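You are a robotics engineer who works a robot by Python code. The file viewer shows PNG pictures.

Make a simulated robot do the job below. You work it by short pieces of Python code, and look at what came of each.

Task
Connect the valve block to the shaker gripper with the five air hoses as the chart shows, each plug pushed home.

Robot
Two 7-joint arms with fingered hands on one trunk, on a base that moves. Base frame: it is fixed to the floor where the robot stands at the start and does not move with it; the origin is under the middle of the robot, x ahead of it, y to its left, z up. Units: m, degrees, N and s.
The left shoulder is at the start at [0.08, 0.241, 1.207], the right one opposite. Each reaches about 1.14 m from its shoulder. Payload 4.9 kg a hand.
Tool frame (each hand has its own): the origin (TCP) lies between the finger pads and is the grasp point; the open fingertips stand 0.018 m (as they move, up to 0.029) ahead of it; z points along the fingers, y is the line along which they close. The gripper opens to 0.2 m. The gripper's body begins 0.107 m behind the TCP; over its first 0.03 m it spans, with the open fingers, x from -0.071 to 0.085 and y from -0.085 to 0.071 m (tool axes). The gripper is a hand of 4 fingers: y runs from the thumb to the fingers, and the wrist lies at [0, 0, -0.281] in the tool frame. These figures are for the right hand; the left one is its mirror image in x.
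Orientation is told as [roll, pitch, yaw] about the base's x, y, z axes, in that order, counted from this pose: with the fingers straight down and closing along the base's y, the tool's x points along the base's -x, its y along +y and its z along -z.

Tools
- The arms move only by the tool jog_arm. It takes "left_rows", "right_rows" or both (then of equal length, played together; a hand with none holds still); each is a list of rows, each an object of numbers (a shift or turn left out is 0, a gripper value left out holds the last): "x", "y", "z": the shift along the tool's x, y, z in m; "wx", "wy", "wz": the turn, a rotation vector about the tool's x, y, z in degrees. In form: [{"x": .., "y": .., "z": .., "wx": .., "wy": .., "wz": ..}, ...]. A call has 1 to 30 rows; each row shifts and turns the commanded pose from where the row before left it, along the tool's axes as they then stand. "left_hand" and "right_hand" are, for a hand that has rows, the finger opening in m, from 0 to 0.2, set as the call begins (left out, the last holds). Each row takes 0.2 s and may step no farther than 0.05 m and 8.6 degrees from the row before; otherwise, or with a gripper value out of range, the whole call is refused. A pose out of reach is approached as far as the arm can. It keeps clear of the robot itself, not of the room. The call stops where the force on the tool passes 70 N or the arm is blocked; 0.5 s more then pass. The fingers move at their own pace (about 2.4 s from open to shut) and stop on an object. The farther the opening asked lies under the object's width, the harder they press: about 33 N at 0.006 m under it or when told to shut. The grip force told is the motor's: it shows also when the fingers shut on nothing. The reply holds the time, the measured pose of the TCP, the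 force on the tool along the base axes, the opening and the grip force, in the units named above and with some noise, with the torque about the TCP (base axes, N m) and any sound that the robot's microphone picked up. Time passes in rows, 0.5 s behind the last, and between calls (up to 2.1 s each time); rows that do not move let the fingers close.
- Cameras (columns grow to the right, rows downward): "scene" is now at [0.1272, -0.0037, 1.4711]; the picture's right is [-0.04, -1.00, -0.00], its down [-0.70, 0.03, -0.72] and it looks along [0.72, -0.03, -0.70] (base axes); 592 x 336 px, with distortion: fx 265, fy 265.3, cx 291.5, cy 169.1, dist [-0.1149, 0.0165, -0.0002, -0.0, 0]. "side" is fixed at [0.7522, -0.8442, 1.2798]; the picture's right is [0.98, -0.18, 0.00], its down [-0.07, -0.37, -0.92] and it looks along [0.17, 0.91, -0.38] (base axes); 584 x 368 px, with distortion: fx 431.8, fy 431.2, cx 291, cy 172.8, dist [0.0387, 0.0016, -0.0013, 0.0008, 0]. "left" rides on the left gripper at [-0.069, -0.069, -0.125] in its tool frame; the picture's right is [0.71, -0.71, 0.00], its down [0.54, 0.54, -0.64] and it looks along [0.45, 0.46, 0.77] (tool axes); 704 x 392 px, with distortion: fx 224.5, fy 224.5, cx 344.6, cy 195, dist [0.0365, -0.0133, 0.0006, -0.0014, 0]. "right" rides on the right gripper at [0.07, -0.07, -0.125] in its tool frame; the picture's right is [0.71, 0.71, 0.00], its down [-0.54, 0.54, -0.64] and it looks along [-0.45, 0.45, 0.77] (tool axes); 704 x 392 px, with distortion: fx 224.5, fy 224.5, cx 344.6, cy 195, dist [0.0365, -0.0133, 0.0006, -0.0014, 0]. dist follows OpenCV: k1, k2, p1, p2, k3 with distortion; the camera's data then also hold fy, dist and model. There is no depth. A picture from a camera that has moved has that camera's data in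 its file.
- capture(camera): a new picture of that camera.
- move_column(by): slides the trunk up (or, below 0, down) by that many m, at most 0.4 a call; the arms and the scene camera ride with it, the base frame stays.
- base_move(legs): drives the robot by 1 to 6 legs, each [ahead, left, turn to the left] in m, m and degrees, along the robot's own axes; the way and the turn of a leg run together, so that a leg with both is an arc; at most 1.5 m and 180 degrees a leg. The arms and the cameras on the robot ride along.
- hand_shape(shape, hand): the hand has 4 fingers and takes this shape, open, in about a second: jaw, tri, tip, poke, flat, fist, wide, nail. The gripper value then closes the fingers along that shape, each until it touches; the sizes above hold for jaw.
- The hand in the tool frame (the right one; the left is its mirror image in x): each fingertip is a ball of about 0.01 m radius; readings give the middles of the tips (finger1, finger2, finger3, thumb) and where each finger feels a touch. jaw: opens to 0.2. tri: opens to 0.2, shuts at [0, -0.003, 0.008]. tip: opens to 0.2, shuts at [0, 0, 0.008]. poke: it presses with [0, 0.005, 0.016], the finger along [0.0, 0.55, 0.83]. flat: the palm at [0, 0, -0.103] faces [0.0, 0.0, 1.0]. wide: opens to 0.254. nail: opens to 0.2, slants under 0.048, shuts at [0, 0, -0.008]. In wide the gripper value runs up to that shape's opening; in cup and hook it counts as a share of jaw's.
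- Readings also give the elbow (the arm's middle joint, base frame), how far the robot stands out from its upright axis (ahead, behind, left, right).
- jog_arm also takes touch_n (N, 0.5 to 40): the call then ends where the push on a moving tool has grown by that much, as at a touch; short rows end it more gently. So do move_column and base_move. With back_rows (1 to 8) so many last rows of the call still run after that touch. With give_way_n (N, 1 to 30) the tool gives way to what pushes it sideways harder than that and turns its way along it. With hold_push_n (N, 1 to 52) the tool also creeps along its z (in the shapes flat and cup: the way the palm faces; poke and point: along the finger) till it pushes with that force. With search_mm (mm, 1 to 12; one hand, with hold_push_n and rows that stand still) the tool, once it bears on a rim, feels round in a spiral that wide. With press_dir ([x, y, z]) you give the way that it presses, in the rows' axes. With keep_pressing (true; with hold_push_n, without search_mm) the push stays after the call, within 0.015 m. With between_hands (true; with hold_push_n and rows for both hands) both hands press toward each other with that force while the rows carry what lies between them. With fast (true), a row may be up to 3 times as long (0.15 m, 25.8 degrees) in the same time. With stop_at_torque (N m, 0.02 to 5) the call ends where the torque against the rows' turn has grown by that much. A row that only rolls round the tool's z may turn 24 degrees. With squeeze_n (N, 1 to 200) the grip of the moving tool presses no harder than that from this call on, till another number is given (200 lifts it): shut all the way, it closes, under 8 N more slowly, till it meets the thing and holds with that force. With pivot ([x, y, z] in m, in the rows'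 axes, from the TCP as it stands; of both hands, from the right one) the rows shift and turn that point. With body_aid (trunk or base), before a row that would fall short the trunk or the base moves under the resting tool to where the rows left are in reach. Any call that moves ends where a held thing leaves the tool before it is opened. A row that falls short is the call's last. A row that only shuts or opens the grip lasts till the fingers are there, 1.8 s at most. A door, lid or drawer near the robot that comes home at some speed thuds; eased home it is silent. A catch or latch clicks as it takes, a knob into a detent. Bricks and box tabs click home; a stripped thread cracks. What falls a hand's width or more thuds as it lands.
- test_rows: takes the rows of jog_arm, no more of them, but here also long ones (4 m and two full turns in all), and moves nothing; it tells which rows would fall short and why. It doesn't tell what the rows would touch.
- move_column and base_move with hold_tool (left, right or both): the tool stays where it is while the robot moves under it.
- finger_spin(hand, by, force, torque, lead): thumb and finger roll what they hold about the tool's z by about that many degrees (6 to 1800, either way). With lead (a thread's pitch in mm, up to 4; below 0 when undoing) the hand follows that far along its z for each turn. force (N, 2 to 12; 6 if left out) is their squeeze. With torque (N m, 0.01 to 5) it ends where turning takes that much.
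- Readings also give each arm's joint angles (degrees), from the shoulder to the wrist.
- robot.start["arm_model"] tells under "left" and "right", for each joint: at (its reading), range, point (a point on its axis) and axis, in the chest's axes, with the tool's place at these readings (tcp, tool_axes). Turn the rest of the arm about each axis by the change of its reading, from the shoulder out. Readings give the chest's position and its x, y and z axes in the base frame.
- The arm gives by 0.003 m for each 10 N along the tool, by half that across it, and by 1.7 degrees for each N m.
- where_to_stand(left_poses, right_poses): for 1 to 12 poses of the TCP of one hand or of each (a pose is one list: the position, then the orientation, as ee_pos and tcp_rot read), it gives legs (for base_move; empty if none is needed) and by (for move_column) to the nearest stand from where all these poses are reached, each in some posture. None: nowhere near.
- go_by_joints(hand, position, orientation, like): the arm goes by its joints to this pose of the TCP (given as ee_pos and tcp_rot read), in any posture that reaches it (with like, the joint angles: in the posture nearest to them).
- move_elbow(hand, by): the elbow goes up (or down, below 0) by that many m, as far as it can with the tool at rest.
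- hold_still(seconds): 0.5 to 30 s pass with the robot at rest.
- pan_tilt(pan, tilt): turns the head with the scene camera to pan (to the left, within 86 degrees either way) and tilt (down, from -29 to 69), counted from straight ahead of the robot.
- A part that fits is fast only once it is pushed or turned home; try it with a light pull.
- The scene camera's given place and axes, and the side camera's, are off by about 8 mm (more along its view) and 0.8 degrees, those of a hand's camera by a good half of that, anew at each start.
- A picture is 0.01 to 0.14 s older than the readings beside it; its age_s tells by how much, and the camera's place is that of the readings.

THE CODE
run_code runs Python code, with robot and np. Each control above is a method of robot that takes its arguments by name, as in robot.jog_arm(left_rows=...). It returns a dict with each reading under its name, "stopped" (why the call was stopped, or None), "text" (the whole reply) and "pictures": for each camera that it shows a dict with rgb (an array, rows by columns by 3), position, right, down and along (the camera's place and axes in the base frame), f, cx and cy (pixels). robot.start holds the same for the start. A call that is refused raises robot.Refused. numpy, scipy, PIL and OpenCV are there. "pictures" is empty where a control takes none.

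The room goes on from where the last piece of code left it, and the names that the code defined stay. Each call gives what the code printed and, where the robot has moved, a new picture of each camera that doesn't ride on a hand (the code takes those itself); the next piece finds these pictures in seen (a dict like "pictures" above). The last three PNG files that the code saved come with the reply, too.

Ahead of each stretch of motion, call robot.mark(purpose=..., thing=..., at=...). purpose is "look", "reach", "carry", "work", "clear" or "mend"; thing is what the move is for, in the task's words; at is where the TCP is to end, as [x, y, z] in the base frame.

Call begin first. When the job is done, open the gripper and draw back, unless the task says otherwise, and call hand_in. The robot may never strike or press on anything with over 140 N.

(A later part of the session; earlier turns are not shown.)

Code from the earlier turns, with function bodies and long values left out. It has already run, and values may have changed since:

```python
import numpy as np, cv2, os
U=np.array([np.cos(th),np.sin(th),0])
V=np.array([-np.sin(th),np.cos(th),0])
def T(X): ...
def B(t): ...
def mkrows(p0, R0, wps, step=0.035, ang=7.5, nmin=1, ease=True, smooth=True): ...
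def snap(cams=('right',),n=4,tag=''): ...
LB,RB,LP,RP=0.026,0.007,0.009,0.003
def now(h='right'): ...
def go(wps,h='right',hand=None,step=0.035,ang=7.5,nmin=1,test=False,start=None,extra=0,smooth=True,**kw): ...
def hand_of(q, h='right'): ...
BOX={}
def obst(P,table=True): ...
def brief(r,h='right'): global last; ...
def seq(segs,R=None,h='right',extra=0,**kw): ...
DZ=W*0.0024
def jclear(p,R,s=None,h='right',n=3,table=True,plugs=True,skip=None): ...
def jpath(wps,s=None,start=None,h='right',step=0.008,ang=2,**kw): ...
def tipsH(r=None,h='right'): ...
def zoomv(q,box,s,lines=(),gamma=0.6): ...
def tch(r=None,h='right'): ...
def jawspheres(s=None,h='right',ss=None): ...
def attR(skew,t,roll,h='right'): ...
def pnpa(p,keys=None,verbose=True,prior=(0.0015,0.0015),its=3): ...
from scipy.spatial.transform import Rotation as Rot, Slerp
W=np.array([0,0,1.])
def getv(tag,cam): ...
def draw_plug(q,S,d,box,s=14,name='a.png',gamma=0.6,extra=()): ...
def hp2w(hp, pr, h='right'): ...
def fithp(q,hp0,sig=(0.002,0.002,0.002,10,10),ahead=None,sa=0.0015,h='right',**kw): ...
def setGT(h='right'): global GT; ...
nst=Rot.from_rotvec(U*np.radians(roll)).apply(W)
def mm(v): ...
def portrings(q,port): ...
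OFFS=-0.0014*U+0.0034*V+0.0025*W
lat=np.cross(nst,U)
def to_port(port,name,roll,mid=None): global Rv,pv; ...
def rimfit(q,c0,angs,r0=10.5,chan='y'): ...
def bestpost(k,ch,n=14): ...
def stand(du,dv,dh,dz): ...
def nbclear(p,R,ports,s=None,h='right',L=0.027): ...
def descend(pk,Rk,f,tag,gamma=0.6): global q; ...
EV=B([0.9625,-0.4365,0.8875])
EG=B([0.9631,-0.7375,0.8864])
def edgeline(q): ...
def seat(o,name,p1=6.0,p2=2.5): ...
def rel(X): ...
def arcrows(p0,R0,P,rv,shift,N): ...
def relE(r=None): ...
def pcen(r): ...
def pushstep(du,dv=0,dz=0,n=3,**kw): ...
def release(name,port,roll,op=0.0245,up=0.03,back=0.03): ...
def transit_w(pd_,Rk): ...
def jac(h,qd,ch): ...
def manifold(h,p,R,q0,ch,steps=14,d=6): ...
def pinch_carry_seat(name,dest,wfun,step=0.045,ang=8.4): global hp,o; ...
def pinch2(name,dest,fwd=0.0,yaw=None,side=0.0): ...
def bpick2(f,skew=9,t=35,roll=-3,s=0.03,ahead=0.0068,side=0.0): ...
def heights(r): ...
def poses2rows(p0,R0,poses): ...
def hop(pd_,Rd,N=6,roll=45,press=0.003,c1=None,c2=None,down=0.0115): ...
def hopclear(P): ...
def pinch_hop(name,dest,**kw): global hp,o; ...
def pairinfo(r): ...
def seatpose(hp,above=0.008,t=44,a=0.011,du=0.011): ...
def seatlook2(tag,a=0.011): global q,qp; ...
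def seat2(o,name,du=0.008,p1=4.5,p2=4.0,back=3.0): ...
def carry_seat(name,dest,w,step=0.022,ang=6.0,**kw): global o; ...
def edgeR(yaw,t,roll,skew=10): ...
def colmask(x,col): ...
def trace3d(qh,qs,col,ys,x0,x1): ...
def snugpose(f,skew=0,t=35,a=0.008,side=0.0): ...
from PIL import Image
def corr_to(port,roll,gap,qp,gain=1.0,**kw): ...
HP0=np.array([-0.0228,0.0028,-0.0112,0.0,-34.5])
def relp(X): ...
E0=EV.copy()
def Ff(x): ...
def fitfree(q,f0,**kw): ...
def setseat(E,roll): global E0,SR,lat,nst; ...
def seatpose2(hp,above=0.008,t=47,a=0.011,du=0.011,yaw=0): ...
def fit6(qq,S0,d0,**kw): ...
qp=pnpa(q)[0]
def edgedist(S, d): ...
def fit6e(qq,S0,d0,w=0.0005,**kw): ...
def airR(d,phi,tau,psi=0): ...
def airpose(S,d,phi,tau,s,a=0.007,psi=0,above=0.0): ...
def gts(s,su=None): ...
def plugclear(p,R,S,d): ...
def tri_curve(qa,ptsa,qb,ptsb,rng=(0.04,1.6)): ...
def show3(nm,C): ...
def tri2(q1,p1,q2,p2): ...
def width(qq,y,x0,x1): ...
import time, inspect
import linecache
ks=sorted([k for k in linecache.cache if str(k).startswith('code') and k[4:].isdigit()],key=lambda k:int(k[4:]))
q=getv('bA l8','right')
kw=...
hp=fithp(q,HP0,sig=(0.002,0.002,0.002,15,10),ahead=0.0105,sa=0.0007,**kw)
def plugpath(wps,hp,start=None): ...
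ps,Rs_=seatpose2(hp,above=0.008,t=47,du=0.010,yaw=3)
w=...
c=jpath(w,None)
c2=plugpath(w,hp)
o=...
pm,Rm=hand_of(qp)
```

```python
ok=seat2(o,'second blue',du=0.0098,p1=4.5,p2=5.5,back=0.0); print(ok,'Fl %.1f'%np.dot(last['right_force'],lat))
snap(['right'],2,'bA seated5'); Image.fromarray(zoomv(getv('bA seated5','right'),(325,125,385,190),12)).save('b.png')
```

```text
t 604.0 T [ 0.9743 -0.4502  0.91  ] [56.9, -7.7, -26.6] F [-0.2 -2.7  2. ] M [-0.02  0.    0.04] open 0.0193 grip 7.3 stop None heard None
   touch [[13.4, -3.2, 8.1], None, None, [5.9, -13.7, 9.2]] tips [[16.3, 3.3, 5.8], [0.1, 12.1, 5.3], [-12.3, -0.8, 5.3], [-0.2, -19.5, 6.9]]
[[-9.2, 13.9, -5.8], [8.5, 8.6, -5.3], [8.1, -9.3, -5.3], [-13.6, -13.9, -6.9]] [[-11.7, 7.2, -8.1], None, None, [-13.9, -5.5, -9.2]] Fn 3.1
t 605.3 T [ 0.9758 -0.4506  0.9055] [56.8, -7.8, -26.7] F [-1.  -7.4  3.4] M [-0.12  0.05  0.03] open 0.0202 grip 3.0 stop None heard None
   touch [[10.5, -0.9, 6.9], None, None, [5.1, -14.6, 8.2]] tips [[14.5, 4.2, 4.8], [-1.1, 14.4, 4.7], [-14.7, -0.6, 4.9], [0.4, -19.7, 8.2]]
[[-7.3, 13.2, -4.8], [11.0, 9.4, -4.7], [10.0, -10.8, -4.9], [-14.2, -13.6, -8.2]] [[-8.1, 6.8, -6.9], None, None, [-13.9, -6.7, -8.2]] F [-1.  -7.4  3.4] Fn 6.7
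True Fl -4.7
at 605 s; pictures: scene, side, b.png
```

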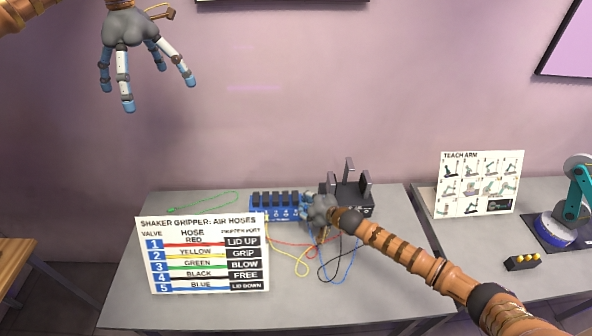

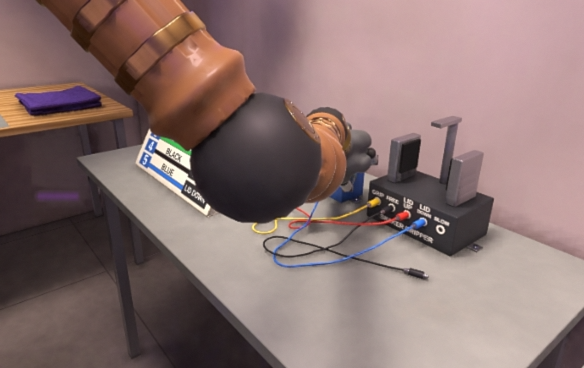

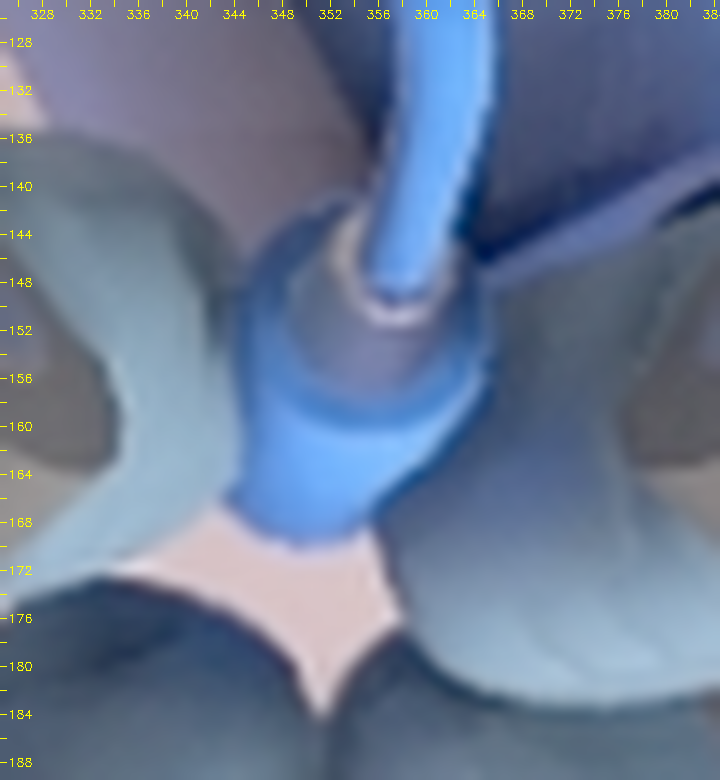

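```python
Image.fromarray(np.hstack([zoomv(getv(t_,'right'),(332,130,380,190),8) for t_ in ('bB seat pre','bB seated','bB seated2','bB seated3','bA seated5')])).save('a.png')
for t_ in ('bB seated','bB seated2','bB seated3','bA seated','bA seated5'):
    qq=getv(t_,'right'); rd=qq['read']; print(t_,np.round(T(np.array(rd['right_force'])),1),tipsH(rd).tolist(),tch(rd))
q=getv('bA seated5','right'); qp=pnpa(q)[0]; setGT()
hp2=fithp(q,hp,sig=(0.004,0.003,0.004,15,15),ahead=0.011,sa=0.001,rear=[(344.2,151),(346.5,145),(351,141.5),(365.3,151),(350,158.5),(356,160.2),(361,158.7)],front=[(344,167),(347,169.2),(351,170),(355,169)],tailend=(357.2,146))
pm,Rm=hand_of(qp); S,d=hp2w(hp2,(pm,Rm))
for a in (0,0.011,0.026): P=S+a*d; print(a,np.round([(P-E0)@U,(P-E0)@nst,(P-E0)@lat],4))
print(jclear(pm+DZ,Rm,None,n=4))
draw_plug(qp,S,d,(325,115,385,190),s=10,extra=edgeline(qp),name='b.png')
```

```text
bB seated [-0.5 -7.1  4.4] [[-8.1, 14.4, -5.8], [9.8, 10.1, -4.8], [10.4, -10.4, -5.2], [-12.7, -11.7, -6.4]] [[-10.4, 8.7, -7.9], None, None, [-11.9, -5.4, -7.7]]
bB seated2 [-1.4 -4.5  4. ] [[-6.9, 15.3, -5.8], [11.2, 10.5, -6.8], [10.4, -10.4, -5.2], [-13.6, -13.0, -7.5]] [[-6.9, 8.9, -6.7], None, None, [-14.6, -8.5, -13.2]]
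bB seated3 [ 1.  -3.5  2.8] [[-5.4, 14.8, -4.9], [8.2, 6.9, -4.7], [6.2, -8.6, -4.0], [-12.1, -12.7, -6.8]] [[-4.2, 8.1, -5.0], None, [4.7, -4.4, -8.7], [-9.8, -5.9, -7.1]]
bA seated [ 0.3 -0.9 -0.6] [[-12.2, 12.5, -5.4], [11.1, 10.4, -5.9], [9.4, -10.0, -5.5], [-12.4, -12.6, -6.2]] []
bA seated5 [-1.  -7.4  3.4] [[-7.3, 13.2, -4.8], [11.0, 9.4, -4.7], [10.0, -10.8, -4.9], [-14.2, -13.6, -8.2]] [[-8.1, 6.8, -6.9], None, None, [-13.9, -6.7, -8.2]]
arcs {'V3': 48, 'V4': 48, 'V5': 48} shift [-0.8  3.5 -2.3] [-0.04 -0.08  0.21] rms mm 0.06 radii 9.15 5.00
hp [-23.3   1.7  -5.   -6.7 -43. ] sd [0.5 0.1 0.8 0.9 0.5] | pinch ahead of shoulder 10.3, axis below tip line 7.6 | world yaw 0.2 pitch 4.8 rms 0.43
0 [ 0.0003  0.0017 -0.0058]
0.011 [ 0.0112  0.0024 -0.0053]
0.026 [ 0.0262  0.0034 -0.0047]
[(5.0, 'valve', 'LL2'), (7.2, 'sol5', 'LL2'), (19.3, 'jawL', 'UR1'), (30.7, 'base', 'UR1')]
at 605 s; pictures: a.png, b.png
```

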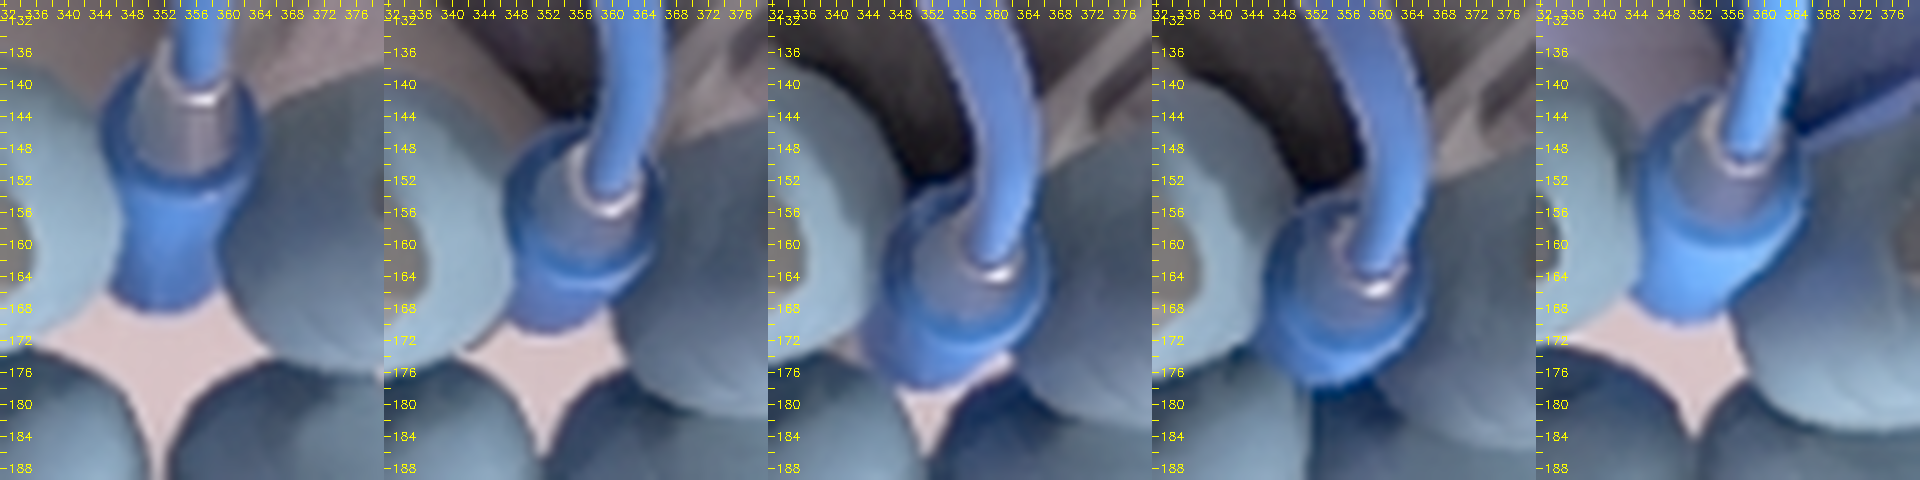

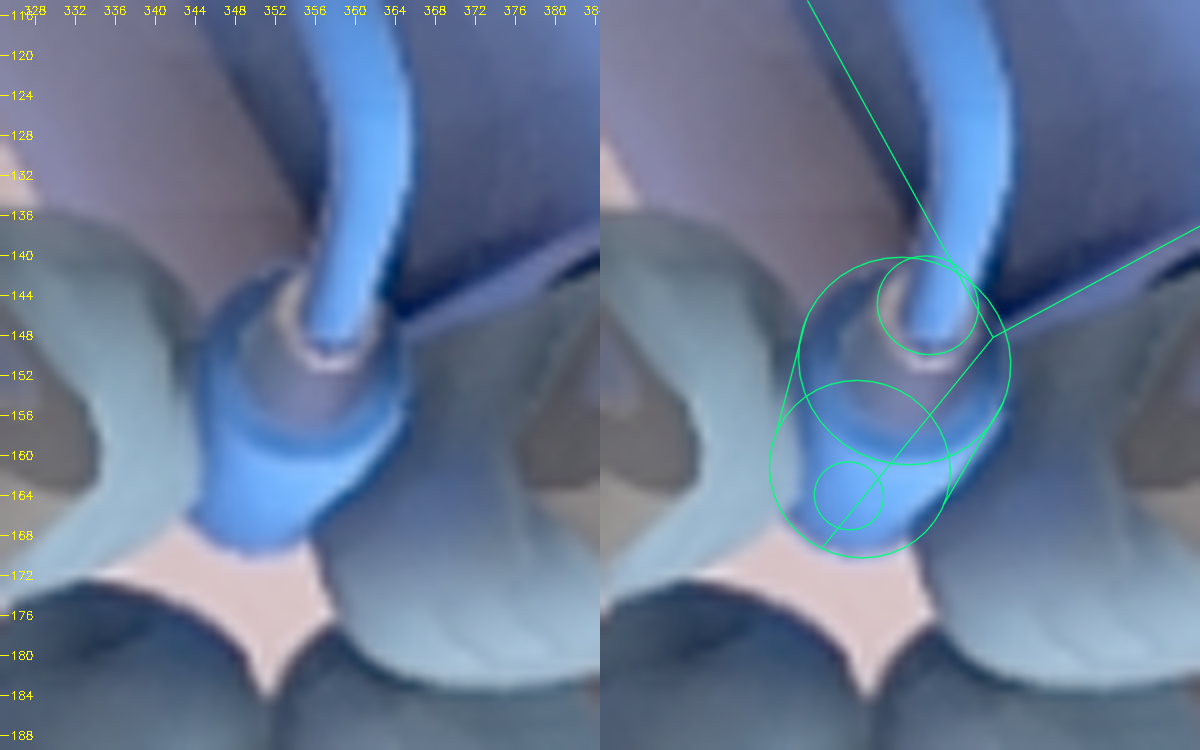

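```python
robot.mark(purpose='mend',thing='second blue hose plug, back onto the block edge',at=(now('right')[0]+0.010*W+0.003*V).tolist())
r=seq([((0,-2,0.3),1),((0,-3,1.7),2),((0,0,6),2),((0,3.6,2.6),2)],squeeze_n=9); pairinfo(r)
snap(['right'],3,'bA seat pre4'); q=getv('bA seat pre4','right'); qp=pnpa(q)[0]
Image.fromarray(zoomv(q,(325,125,385,190),12)).save('b.png')
print(T(now('right')[0]))
```

```text
t 607.0 T [ 0.9752 -0.4471  0.9157] [56.9, -7.7, -26.5] F [-0.4  0.1 -0.8] M [-0.04 -0.01  0.  ] open 0.0194 grip 4.1 stop None heard None
   touch [[13.4, -2.8, 8.9], None, None, [6.5, -14.7, 9.3]] tips [[15.9, 3.1, 5.4], [0.2, 13.5, 5.0], [-13.3, -0.1, 5.5], [0.4, -19.7, 8.2]]
[[-9.1, 13.4, -5.4], [9.4, 9.7, -5.0], [9.3, -9.5, -5.5], [-14.2, -13.6, -8.2]] [[-11.5, 7.5, -8.9], None, None, [-15.0, -5.8, -9.3]] pair 27.7
arcs {'V3': 39, 'V4': 48, 'V5': 48} shift [-0.9  3.4 -1.6] [-0.01 -0.05  0.04] rms mm 0.06 radii 9.17 4.95
[ 0.9734 -0.4473  0.9145]
at 607 s; pictures: scene, side, b.png
```

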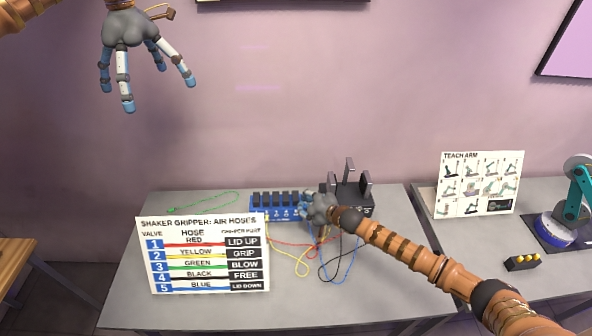

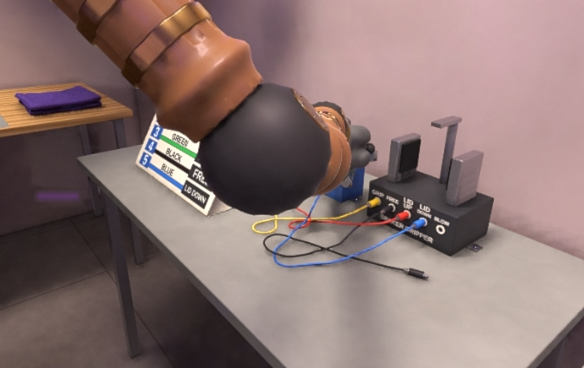

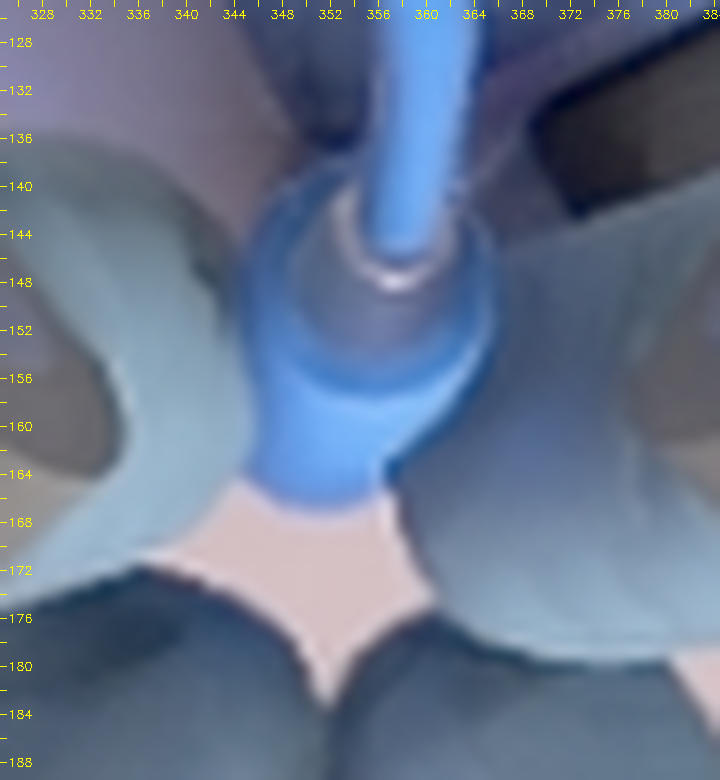

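```python
setGT()
hp=fithp(q,hp2,sig=(0.004,0.003,0.004,15,15),ahead=0.011,sa=0.001,rear=[(344.6,149),(346.8,142.5),(351,138.5),(365.7,149),(364,142.5),(350,155.6),(356,157.4),(361,155.9)],front=[(345,164),(348,166.2),(351.5,167),(355.5,166.3)],tailend=(357.5,142.8))
pm,Rm=hand_of(qp); S,d=hp2w(hp,(pm,Rm))
for a in (0,0.011,0.026): P=S+a*d; print(a,np.round([(P-E0)@U,(P-E0)@nst,(P-E0)@lat],4))
print(jclear(pm+DZ,Rm,None,n=4))
for dep in (0.004,0.008,0.012): print(dep,jclear(pm+DZ-dep*nst,Rm,None,n=3))
draw_plug(qp,S,d,(325,105,385,180),s=10,extra=edgeline(qp),name='b.png')
for t_ in ('bB seat pre','bB seated','bB seated2'):
    qq=getv(t_,'right'); pq,Rq=hand_of(pnpa(qq,verbose=False)[0]); print(t_,np.round([(pq-EG)@U,(pq-EG)@nst,(pq-EG)@lat],4))
for t_ in ('bA seat pre3','bA seated5','bA seat pre4'):
    qq=getv(t_,'right'); pq,Rq=hand_of(pnpa(qq,verbose=False)[0]); print(t_,np.round([(pq-EV)@U,(pq-EV)@nst,(pq-EV)@lat],4))
```

```text
hp [-25.1   1.9  -5.9  -5.3 -43.9] sd [0.5 0.1 0.8 1.  0.5] | pinch ahead of shoulder 10.4, axis below tip line 8.7 | world yaw 1.6 pitch 4.5 rms 0.36
0 [-0.0015  0.007   0.0017]
0.011 [0.0095 0.0076 0.0024]
0.026 [0.0244 0.0083 0.0034]
[(4.3, 'sol5', 'LL2'), (8.0, 'valve', 'LR2'), (22.2, 'jawL', 'UR0'), (35.9, 'base', 'LR1')]
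0.004 [(2.6, 'sol5', 'LL2'), (5.3, 'valve', 'LR2'), (23.8, 'jawL', 'UR0')]
0.008 [(0.8, 'sol5', 'LL2'), (3.2, 'valve', 'LR2'), (25.4, 'jawL', 'UR0')]
0.012 [(-0.8, 'sol5', 'LL2'), (1.2, 'valve', 'LR2'), (27.0, 'jawL', 'UR0')]
bB seat pre [ 0.0062  0.0363 -0.0108]
bB seated [ 0.0077  0.0237 -0.0087]
bB seated2 [ 0.0079  0.0188 -0.0046]
bA seat pre3 [0.0096 0.0386 0.0003]
bA seated5 [ 0.0126  0.0222 -0.0057]
bA seat pre4 [0.0115 0.0293 0.0016]
at 607 s; pictures: b.png
```

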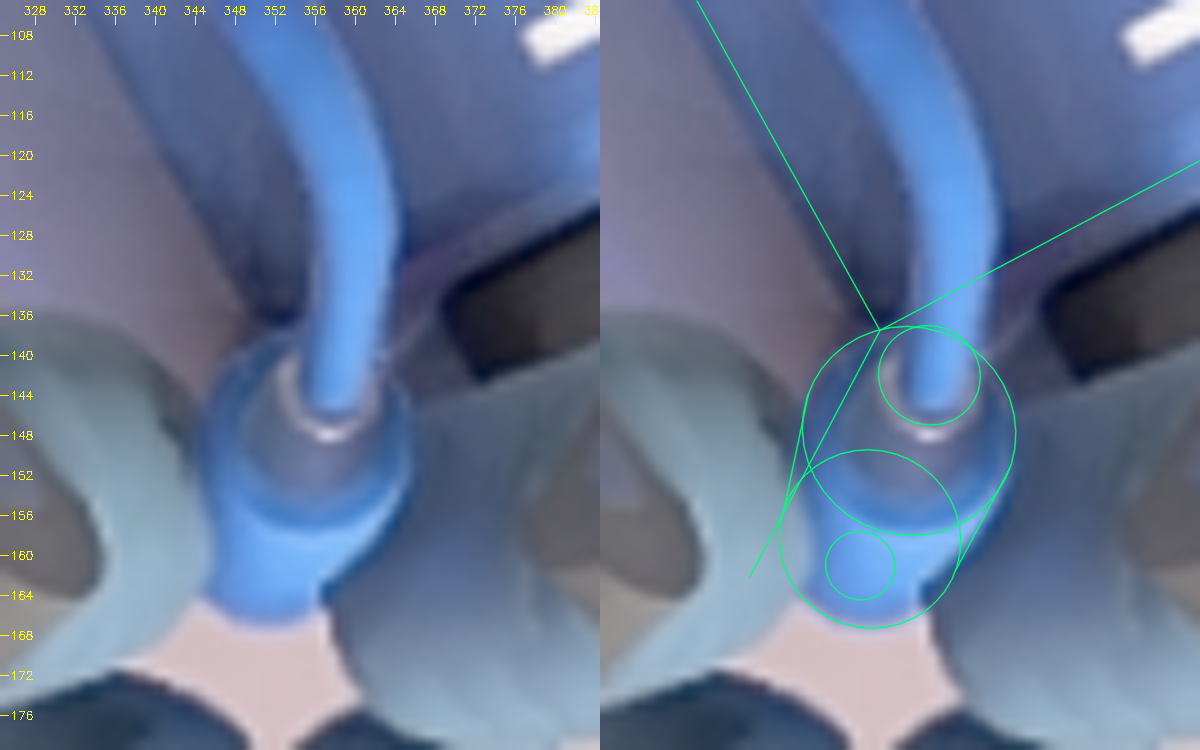

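```python
robot.mark(purpose='work',thing='second blue hose plug, pressed deeper between the fingertips on the block edge',at=(now('right')[0]-0.011*nst).tolist())
r=seq([(mm(-0.0045*nst-0.001*U+0.0004*V),3)],touch_n=12); pairinfo(r); print('Fn %.1f Fl %.1f'%(np.dot(r['right_force'],nst),np.dot(r['right_force'],lat)))
if np.dot(r['right_force'],nst)>1.5:
    r=seq([(mm(-0.0045*nst-0.0005*U+0.0006*V),4)],squeeze_n=3,touch_n=12); pairinfo(r); print('Fn %.1f Fl %.1f'%(np.dot(r['right_force'],nst),np.dot(r['right_force'],lat)))
snap(['right'],3,'bA seated6'); q=getv('bA seated6','right'); qp=pnpa(q)[0]; pq,Rq=hand_of(qp); print(np.round([(pq-EV)@U,(pq-EV)@nst,(pq-EV)@lat],4))
Image.fromarray(zoomv(q,(325,125,385,190),12,lines=edgeline(qp))).save('b.png')
```

```text
t 608.1 T [ 0.9728 -0.4452  0.9125] [57.0, -7.5, -26.6] F [-0.3 -0.8  0.8] M [ 0.01 -0.    0.02] open 0.0193 grip 4.4 stop None heard None
   touch [[14.1, 0.0, 9.9], None, None, [6.1, -14.4, 8.3]] tips [[15.2, 2.9, 5.6], [0.2, 13.5, 5.0], [-13.3, -0.1, 5.5], [-0.2, -19.0, 8.2]]
[[-8.7, 12.8, -5.6], [9.4, 9.7, -5.0], [9.3, -9.5, -5.5], [-13.3, -13.6, -8.2]] [[-10.0, 10.0, -9.9], None, None, [-14.5, -5.9, -8.3]] pair 26.9
Fn 1.1 Fl -0.3
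arcs {'V3': 48, 'V4': 48, 'V5': 48} shift [-0.2  4.2 -2.9] [-0.04 -0.08  0.19] rms mm 0.07 radii 9.19 4.95
[0.0105 0.0267 0.0018]
at 608 s; pictures: scene, side, b.png
```

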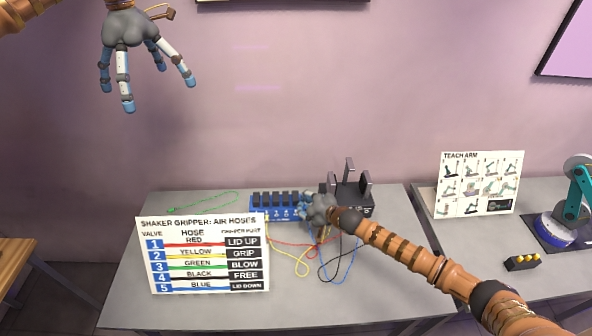

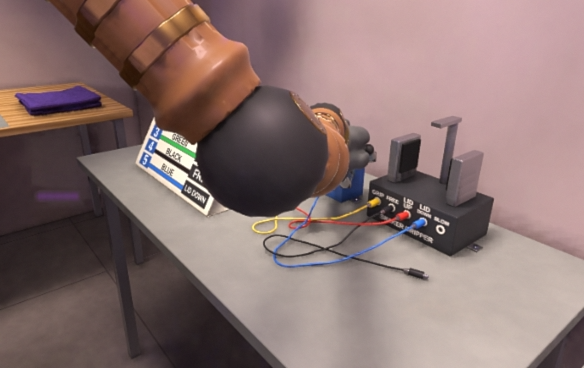

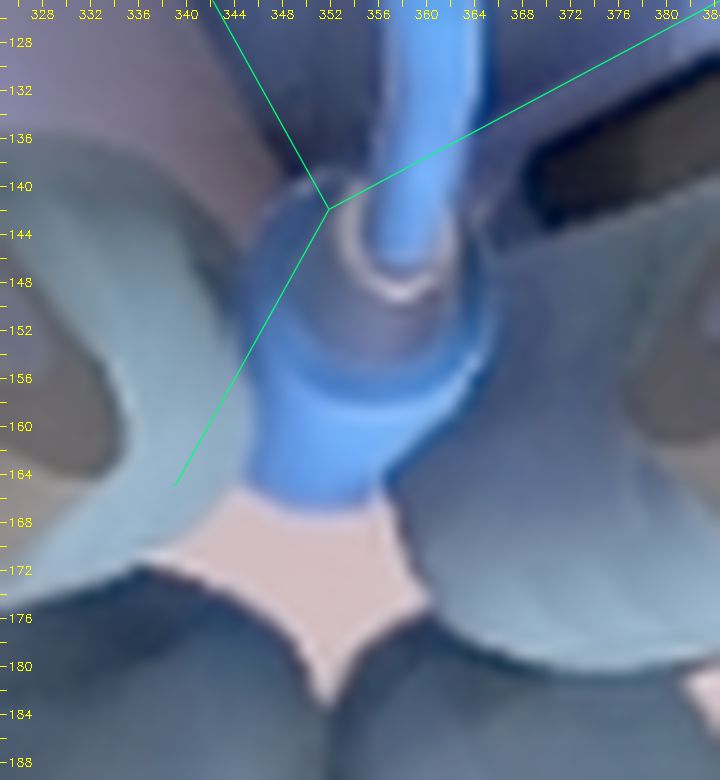

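```python
r=seq([(mm(-0.003*nst+0.0003*V),2)],touch_n=12); pairinfo(r); print('Fn %.1f Fl %.1f'%(np.dot(r['right_force'],nst),np.dot(r['right_force'],lat)))
if np.dot(r['right_force'],nst)>1.5:
    r=seq([(mm(-0.0055*nst-0.001*U+0.0006*V),4)],squeeze_n=3,touch_n=12); pairinfo(r); print('Fn %.1f Fl %.1f'%(np.dot(r['right_force'],nst),np.dot(r['right_force'],lat)))
snap(['right'],3,'bA seated7'); q=getv('bA seated7','right'); qp=pnpa(q)[0]; pq,Rq=hand_of(qp); print(np.round([(pq-EV)@U,(pq-EV)@nst,(pq-EV)@lat],4))
Image.fromarray(zoomv(q,(325,125,385,190),12,lines=edgeline(qp))).save('b.png')
```

```text
t 609.0 T [ 0.9731 -0.4442  0.9107] [57.0, -7.5, -26.6] F [-1.1 -3.3  3.8] M [-0.01  0.03  0.06] open 0.0201 grip 8.6 stop None heard None
   touch [[11.8, 1.8, 8.4], None, None, [5.0, -12.5, 8.3]] tips [[14.5, 4.2, 4.7], [0.6, 12.1, 4.7], [-10.9, -0.8, 3.8], [-0.2, -17.8, 7.2]]
[[-7.3, 13.2, -4.7], [8.1, 9.0, -4.7], [7.1, -8.3, -3.8], [-12.4, -12.7, -7.2]] [[-7.1, 9.6, -8.4], None, None, [-12.4, -5.3, -8.3]] pair 26.6
Fn 4.9 Fl -0.9
t 610.3 T [ 0.9714 -0.4433  0.909 ] [56.8, -7.4, -26.5] F [-2.1 -8.4  9.9] M [ 0.03 -0.03  0.1 ] open 0.0206 grip 3.6 stop None heard None
   touch [[12.9, 4.9, 8.7], None, None, [5.1, -12.9, 7.4]] tips [[12.9, 6.1, 4.0], [-0.1, 13.8, 5.8], [-12.2, -0.9, 4.9], [-0.2, -17.8, 7.2]]
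[[-4.8, 13.4, -4.0], [9.8, 9.7, -5.8], [8.0, -9.3, -4.9], [-12.4, -12.7, -7.2]] [[-5.7, 12.6, -8.7], None, None, [-12.7, -5.5, -7.4]] pair 27.4
Fn 12.8 Fl -2.3
arcs {'V3': 48, 'V4': 48, 'V5': 48} shift [ 0.2  2.8 -3.4] [-0.05 -0.11  0.2 ] rms mm 0.06 radii 9.15 5.00
[0.0098 0.0223 0.0012]
at 610 s; pictures: scene, side, b.png
```

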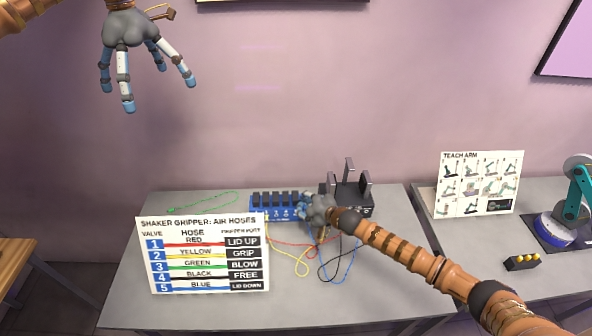

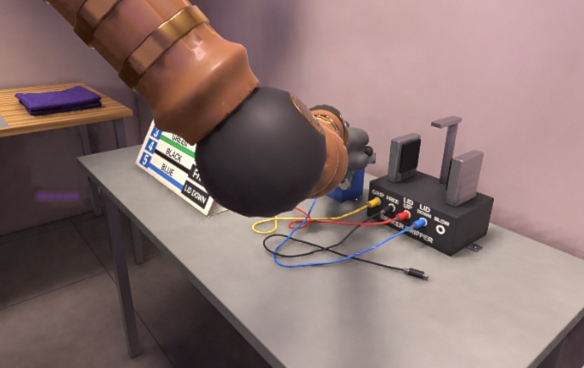

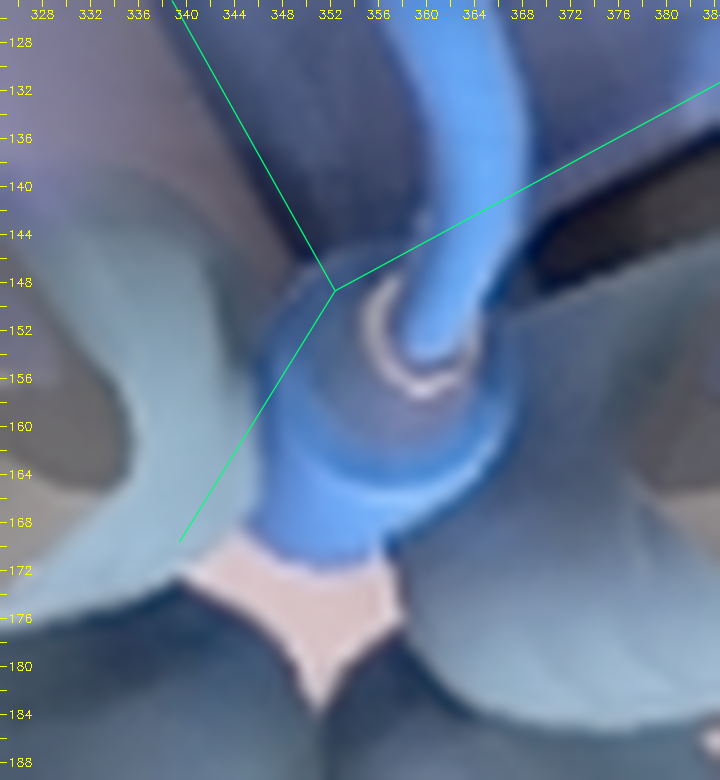

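```python
setGT(); print(jclear(pq+DZ,Rq,None,n=5))
tp=np.array(last['right_fingertips'])@Rq.T+pq; print(np.round(T(tp),4))
print([None if t is None else np.round(T(np.array(t)@Rq.T+pq),4) for t in last['right_touch']])
for d_ in ((-0.003,0,0),(-0.003,-0.001,0),(-0.005,0,0),(-0.003,-0.001,-0.004),(-0.005,-0.001,-0.004)):
    print(d_,jclear(pq+DZ+d_[0]*U+d_[1]*lat+d_[2]*nst,Rq,None,n=3))
S_,N_=jawspheres(None,'right'); P_=T(S_[:,:3]@Rq.T+pq)
for n_,p_,r_ in zip(N_,P_,S_[:,3]):
    if n_=='LL2': print(np.round(p_,4),round(r_,4))
Image.fromarray(zoomv(q,(340,115,420,195),11)).save('a.png')
```

```text
[(3.0, 'sol5', 'LL2'), (4.2, 'valve', 'LR2'), (25.7, 'jawL', 'UR0'), (36.8, 'base', 'UR1'), (40.5, 'sol4', 'LL2')]
[[ 0.9702 -0.432   0.9087]
 [ 0.9819 -0.4386  0.9157]
 [ 0.9824 -0.4548  0.9056]
 [ 0.9707 -0.4509  0.8888]]
[array([ 0.9731, -0.4305,  0.9051]), None, None, array([ 0.9697, -0.4445,  0.8921])]
(-0.003, 0, 0) [(4.2, 'valve', 'LR2'), (4.6, 'sol5', 'LL2'), (27.7, 'jawL', 'UR0')]
(-0.003, -0.001, 0) [(5.0, 'valve', 'LR2'), (5.3, 'sol5', 'LL2'), (27.1, 'jawL', 'UR0')]
(-0.005, 0, 0) [(4.2, 'valve', 'LR2'), (5.9, 'sol5', 'LL2'), (29.1, 'jawL', 'UR0')]
(-0.003, -0.001, -0.004) [(3.0, 'valve', 'LR2'), (3.7, 'sol5', 'LL2'), (28.5, 'jawL', 'UR0')]
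(-0.005, -0.001, -0.004) [(3.0, 'valve', 'LR2'), (5.0, 'sol5', 'LL2'), (29.9, 'jawL', 'UR0')]
[ 0.9499 -0.4243  0.9133] 0.0103
[ 0.9539 -0.4258  0.9124] 0.0103
[ 0.958  -0.4274  0.9115] 0.0103
[ 0.962  -0.4289  0.9105] 0.0103
[ 0.9661 -0.4305  0.9096] 0.0103
[ 0.9702 -0.432   0.9087] 0.0103
at 610 s; pictures: a.png
```

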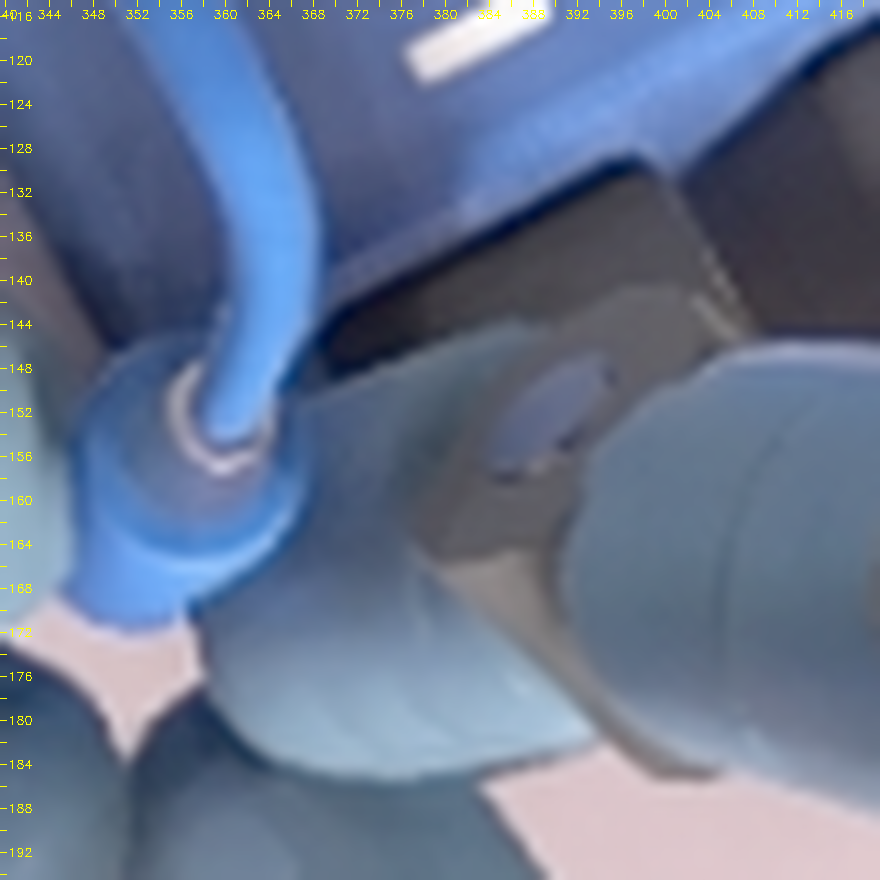

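```python
setseat(EV,35); l35=lat.copy(); setseat(EV,40)
r=seq([(mm(-0.0027*l35-0.001*U),5,(10,0,0))],squeeze_n=3,touch_n=8,extra=1); pairinfo(r); print('Fn %.1f Fl %.1f'%(np.dot(r['right_force'],nst),np.dot(r['right_force'],lat)))
snap(['right'],3,'bA seated8'); q=getv('bA seated8','right'); qp=pnpa(q)[0]; pq,Rq=hand_of(qp); print(np.round([(pq-EV)@U,(pq-EV)@nst,(pq-EV)@lat],4))
setGT(); print(jclear(pq+DZ,Rq,None,n=3))
Image.fromarray(zoomv(q,(325,125,385,190),12,lines=edgeline(qp))).save('b.png')
```

```text
t 611.9 T [ 0.9715 -0.4445  0.9047] [62.6, 0.5, -26.8] F [ 1.7 -3.5  6.7] M [-0.01  0.   -0.03] open 0.0199 grip 2.3 stop None heard None
   touch [[11.0, 3.6, 6.8], None, None, [4.1, -16.9, 15.0]] tips [[13.8, 7.3, 5.2], [-0.8, 14.4, 6.4], [-13.4, -0.5, 6.7], [-0.2, -17.8, 7.2]]
[[-4.6, 14.9, -5.2], [10.7, 9.6, -6.4], [9.1, -9.8, -6.7], [-12.4, -12.7, -7.2]] [[-5.2, 10.3, -6.8], None, None, [-14.8, -9.1, -15.0]] pair 28.8
Fn 7.4 Fl 1.6
arcs {'V3': 37, 'V4': 48, 'V5': 48} shift [-0.2  2.5 -2.5] [-0.04 -0.05  0.09] rms mm 0.06 radii 9.17 4.96
[0.0087 0.0195 0.0019]
[(1.9, 'valve', 'LR2'), (2.9, 'sol5', 'LL2'), (22.5, 'jawL', 'UR0')]
at 612 s; pictures: scene, side, b.png
```

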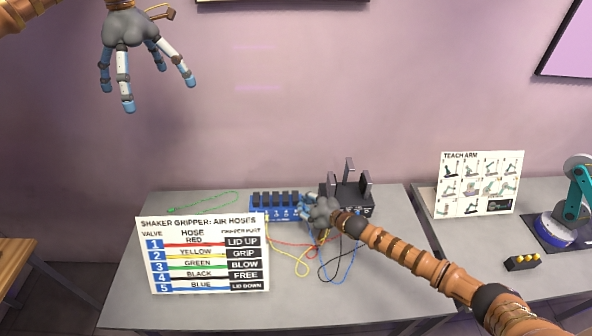

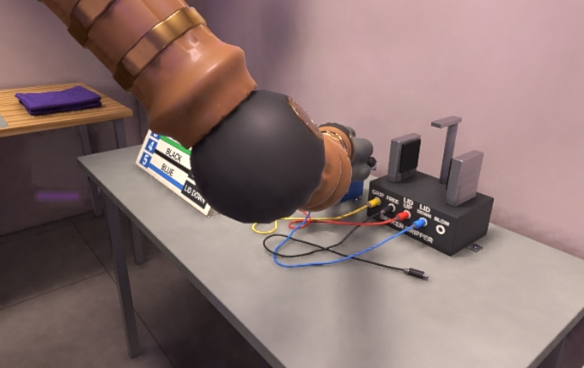

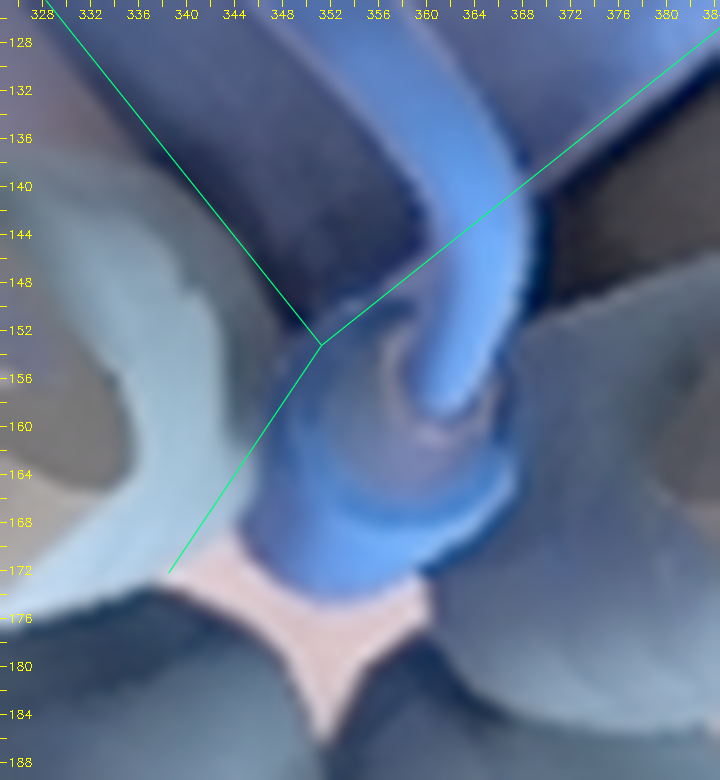

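```python
r=seq([(mm(-0.002*nst-0.0012*lat-0.0012*U),3)],squeeze_n=3,touch_n=8); pairinfo(r); print('Fn %.1f Fl %.1f'%(np.dot(r['right_force'],nst),np.dot(r['right_force'],lat)))
snap(['right'],3,'bA seated9'); q=getv('bA seated9','right'); qp=pnpa(q)[0]; pq,Rq=hand_of(qp); print(np.round([(pq-EV)@U,(pq-EV)@nst,(pq-EV)@lat],4))
Image.fromarray(np.hstack([zoomv(getv(t_,'right'),(332,130,380,190),12) for t_ in ('bB seated2','bA seated9')])).save('b.png')
```

```text
t 612.6 T [ 0.9712 -0.444   0.9042] [62.6, 0.4, -26.9] F [ 2.8 -5.5  8.6] M [-0.01 -0.04 -0.03] open 0.0199 grip 2.8 stop None heard None
   touch [[11.0, 5.3, 6.7], None, None, [5.4, -16.6, 15.6]] tips [[13.7, 7.5, 4.5], [-0.3, 15.3, 5.9], [-13.4, -0.5, 6.7], [-0.2, -17.8, 7.2]]
[[-4.4, 15.0, -4.5], [11.0, 10.6, -5.9], [9.1, -9.8, -6.7], [-12.4, -12.7, -7.2]] [[-4.0, 11.5, -6.7], None, None, [-15.6, -7.9, -15.6]] pair 29.0
Fn 10.1 Fl 1.3
arcs {'V3': 38, 'V4': 48, 'V5': 48} shift [-0.2  3.2 -2.8] [-0.05 -0.12  0.21] rms mm 0.07 radii 9.16 4.95
[0.0086 0.0189 0.0015]
at 613 s; pictures: scene, side, b.png
```

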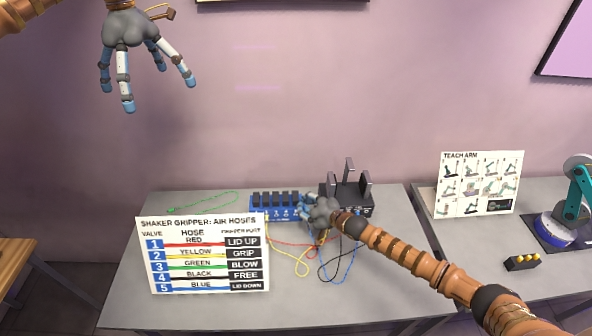

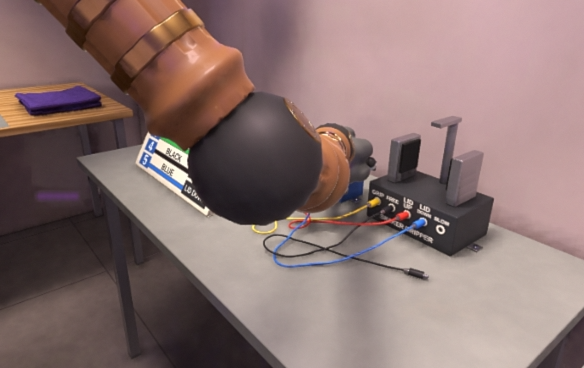

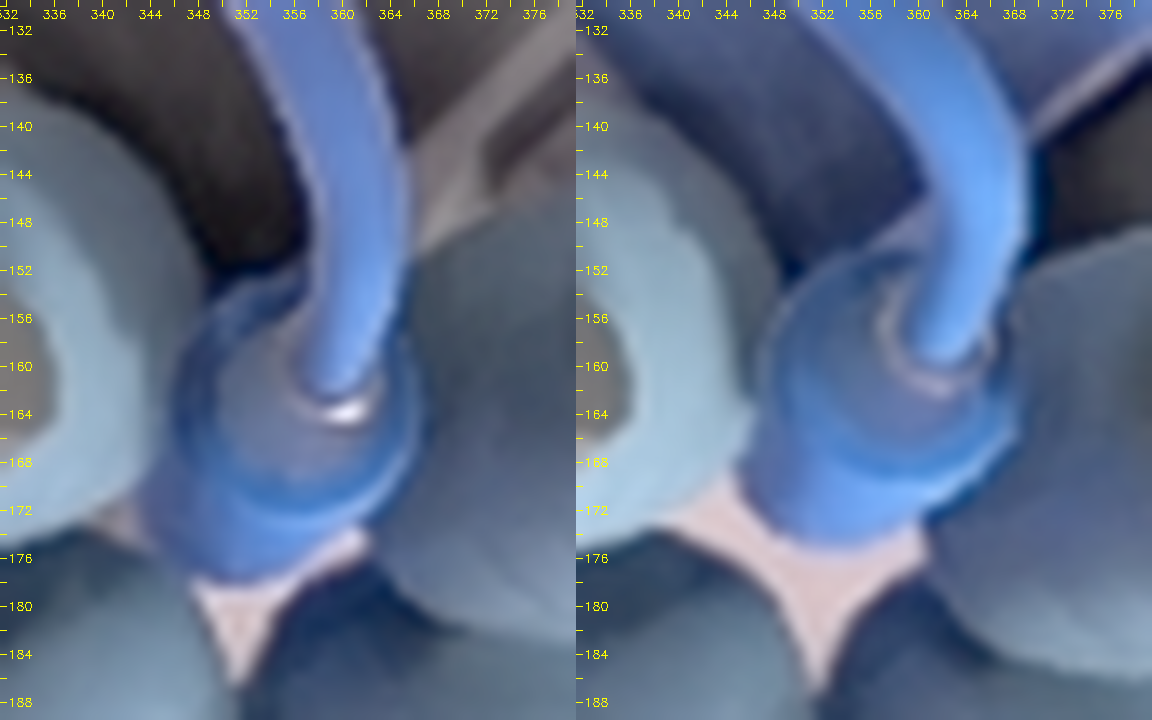

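```python
r=seq([(mm(-0.0022*V-0.0003*W-0.0022*U),3)],squeeze_n=3,touch_n=8,extra=1); pairinfo(r); print('Fn %.1f Fl %.1f'%(np.dot(r['right_force'],nst),np.dot(r['right_force'],lat)))
snap(['right'],3,'bA seated10'); q=getv('bA seated10','right'); qp=pnpa(q)[0]; pq,Rq=hand_of(qp); print(np.round([(pq-EV)@U,(pq-EV)@nst,(pq-EV)@lat],4))
Image.fromarray(np.hstack([zoomv(getv(t_,'right'),(332,130,380,190),12) for t_ in ('bB seated2','bA seated10')])).save('b.png')
```

```text
t 613.8 T [ 0.9695 -0.4448  0.9033] [62.6, 0.6, -26.9] F [ 2.9 -2.2  7.9] M [ 0.09  0.01 -0.04] open 0.0195 grip 3.3 stop None heard None
   touch [[10.5, 4.9, 7.3], None, None, [5.7, -16.7, 16.4]] tips [[13.8, 8.4, 5.6], [-0.3, 15.3, 5.9], [-13.4, -0.5, 6.7], [-0.2, -17.8, 7.2]]
[[-3.8, 15.7, -5.6], [11.0, 10.6, -5.9], [9.1, -9.8, -6.7], [-12.4, -12.7, -7.2]] [[-4.0, 10.9, -7.3], None, None, [-15.8, -7.8, -16.4]] pair 29.7
Fn 7.5 Fl 3.4
arcs {'V3': 41, 'V4': 48, 'V5': 48} shift [-0.3  2.7 -1.5] [-0.05 -0.07  0.14] rms mm 0.06 radii 9.16 4.96
[0.0074 0.0185 0.0009]
at 614 s; pictures: scene, side, b.png
```

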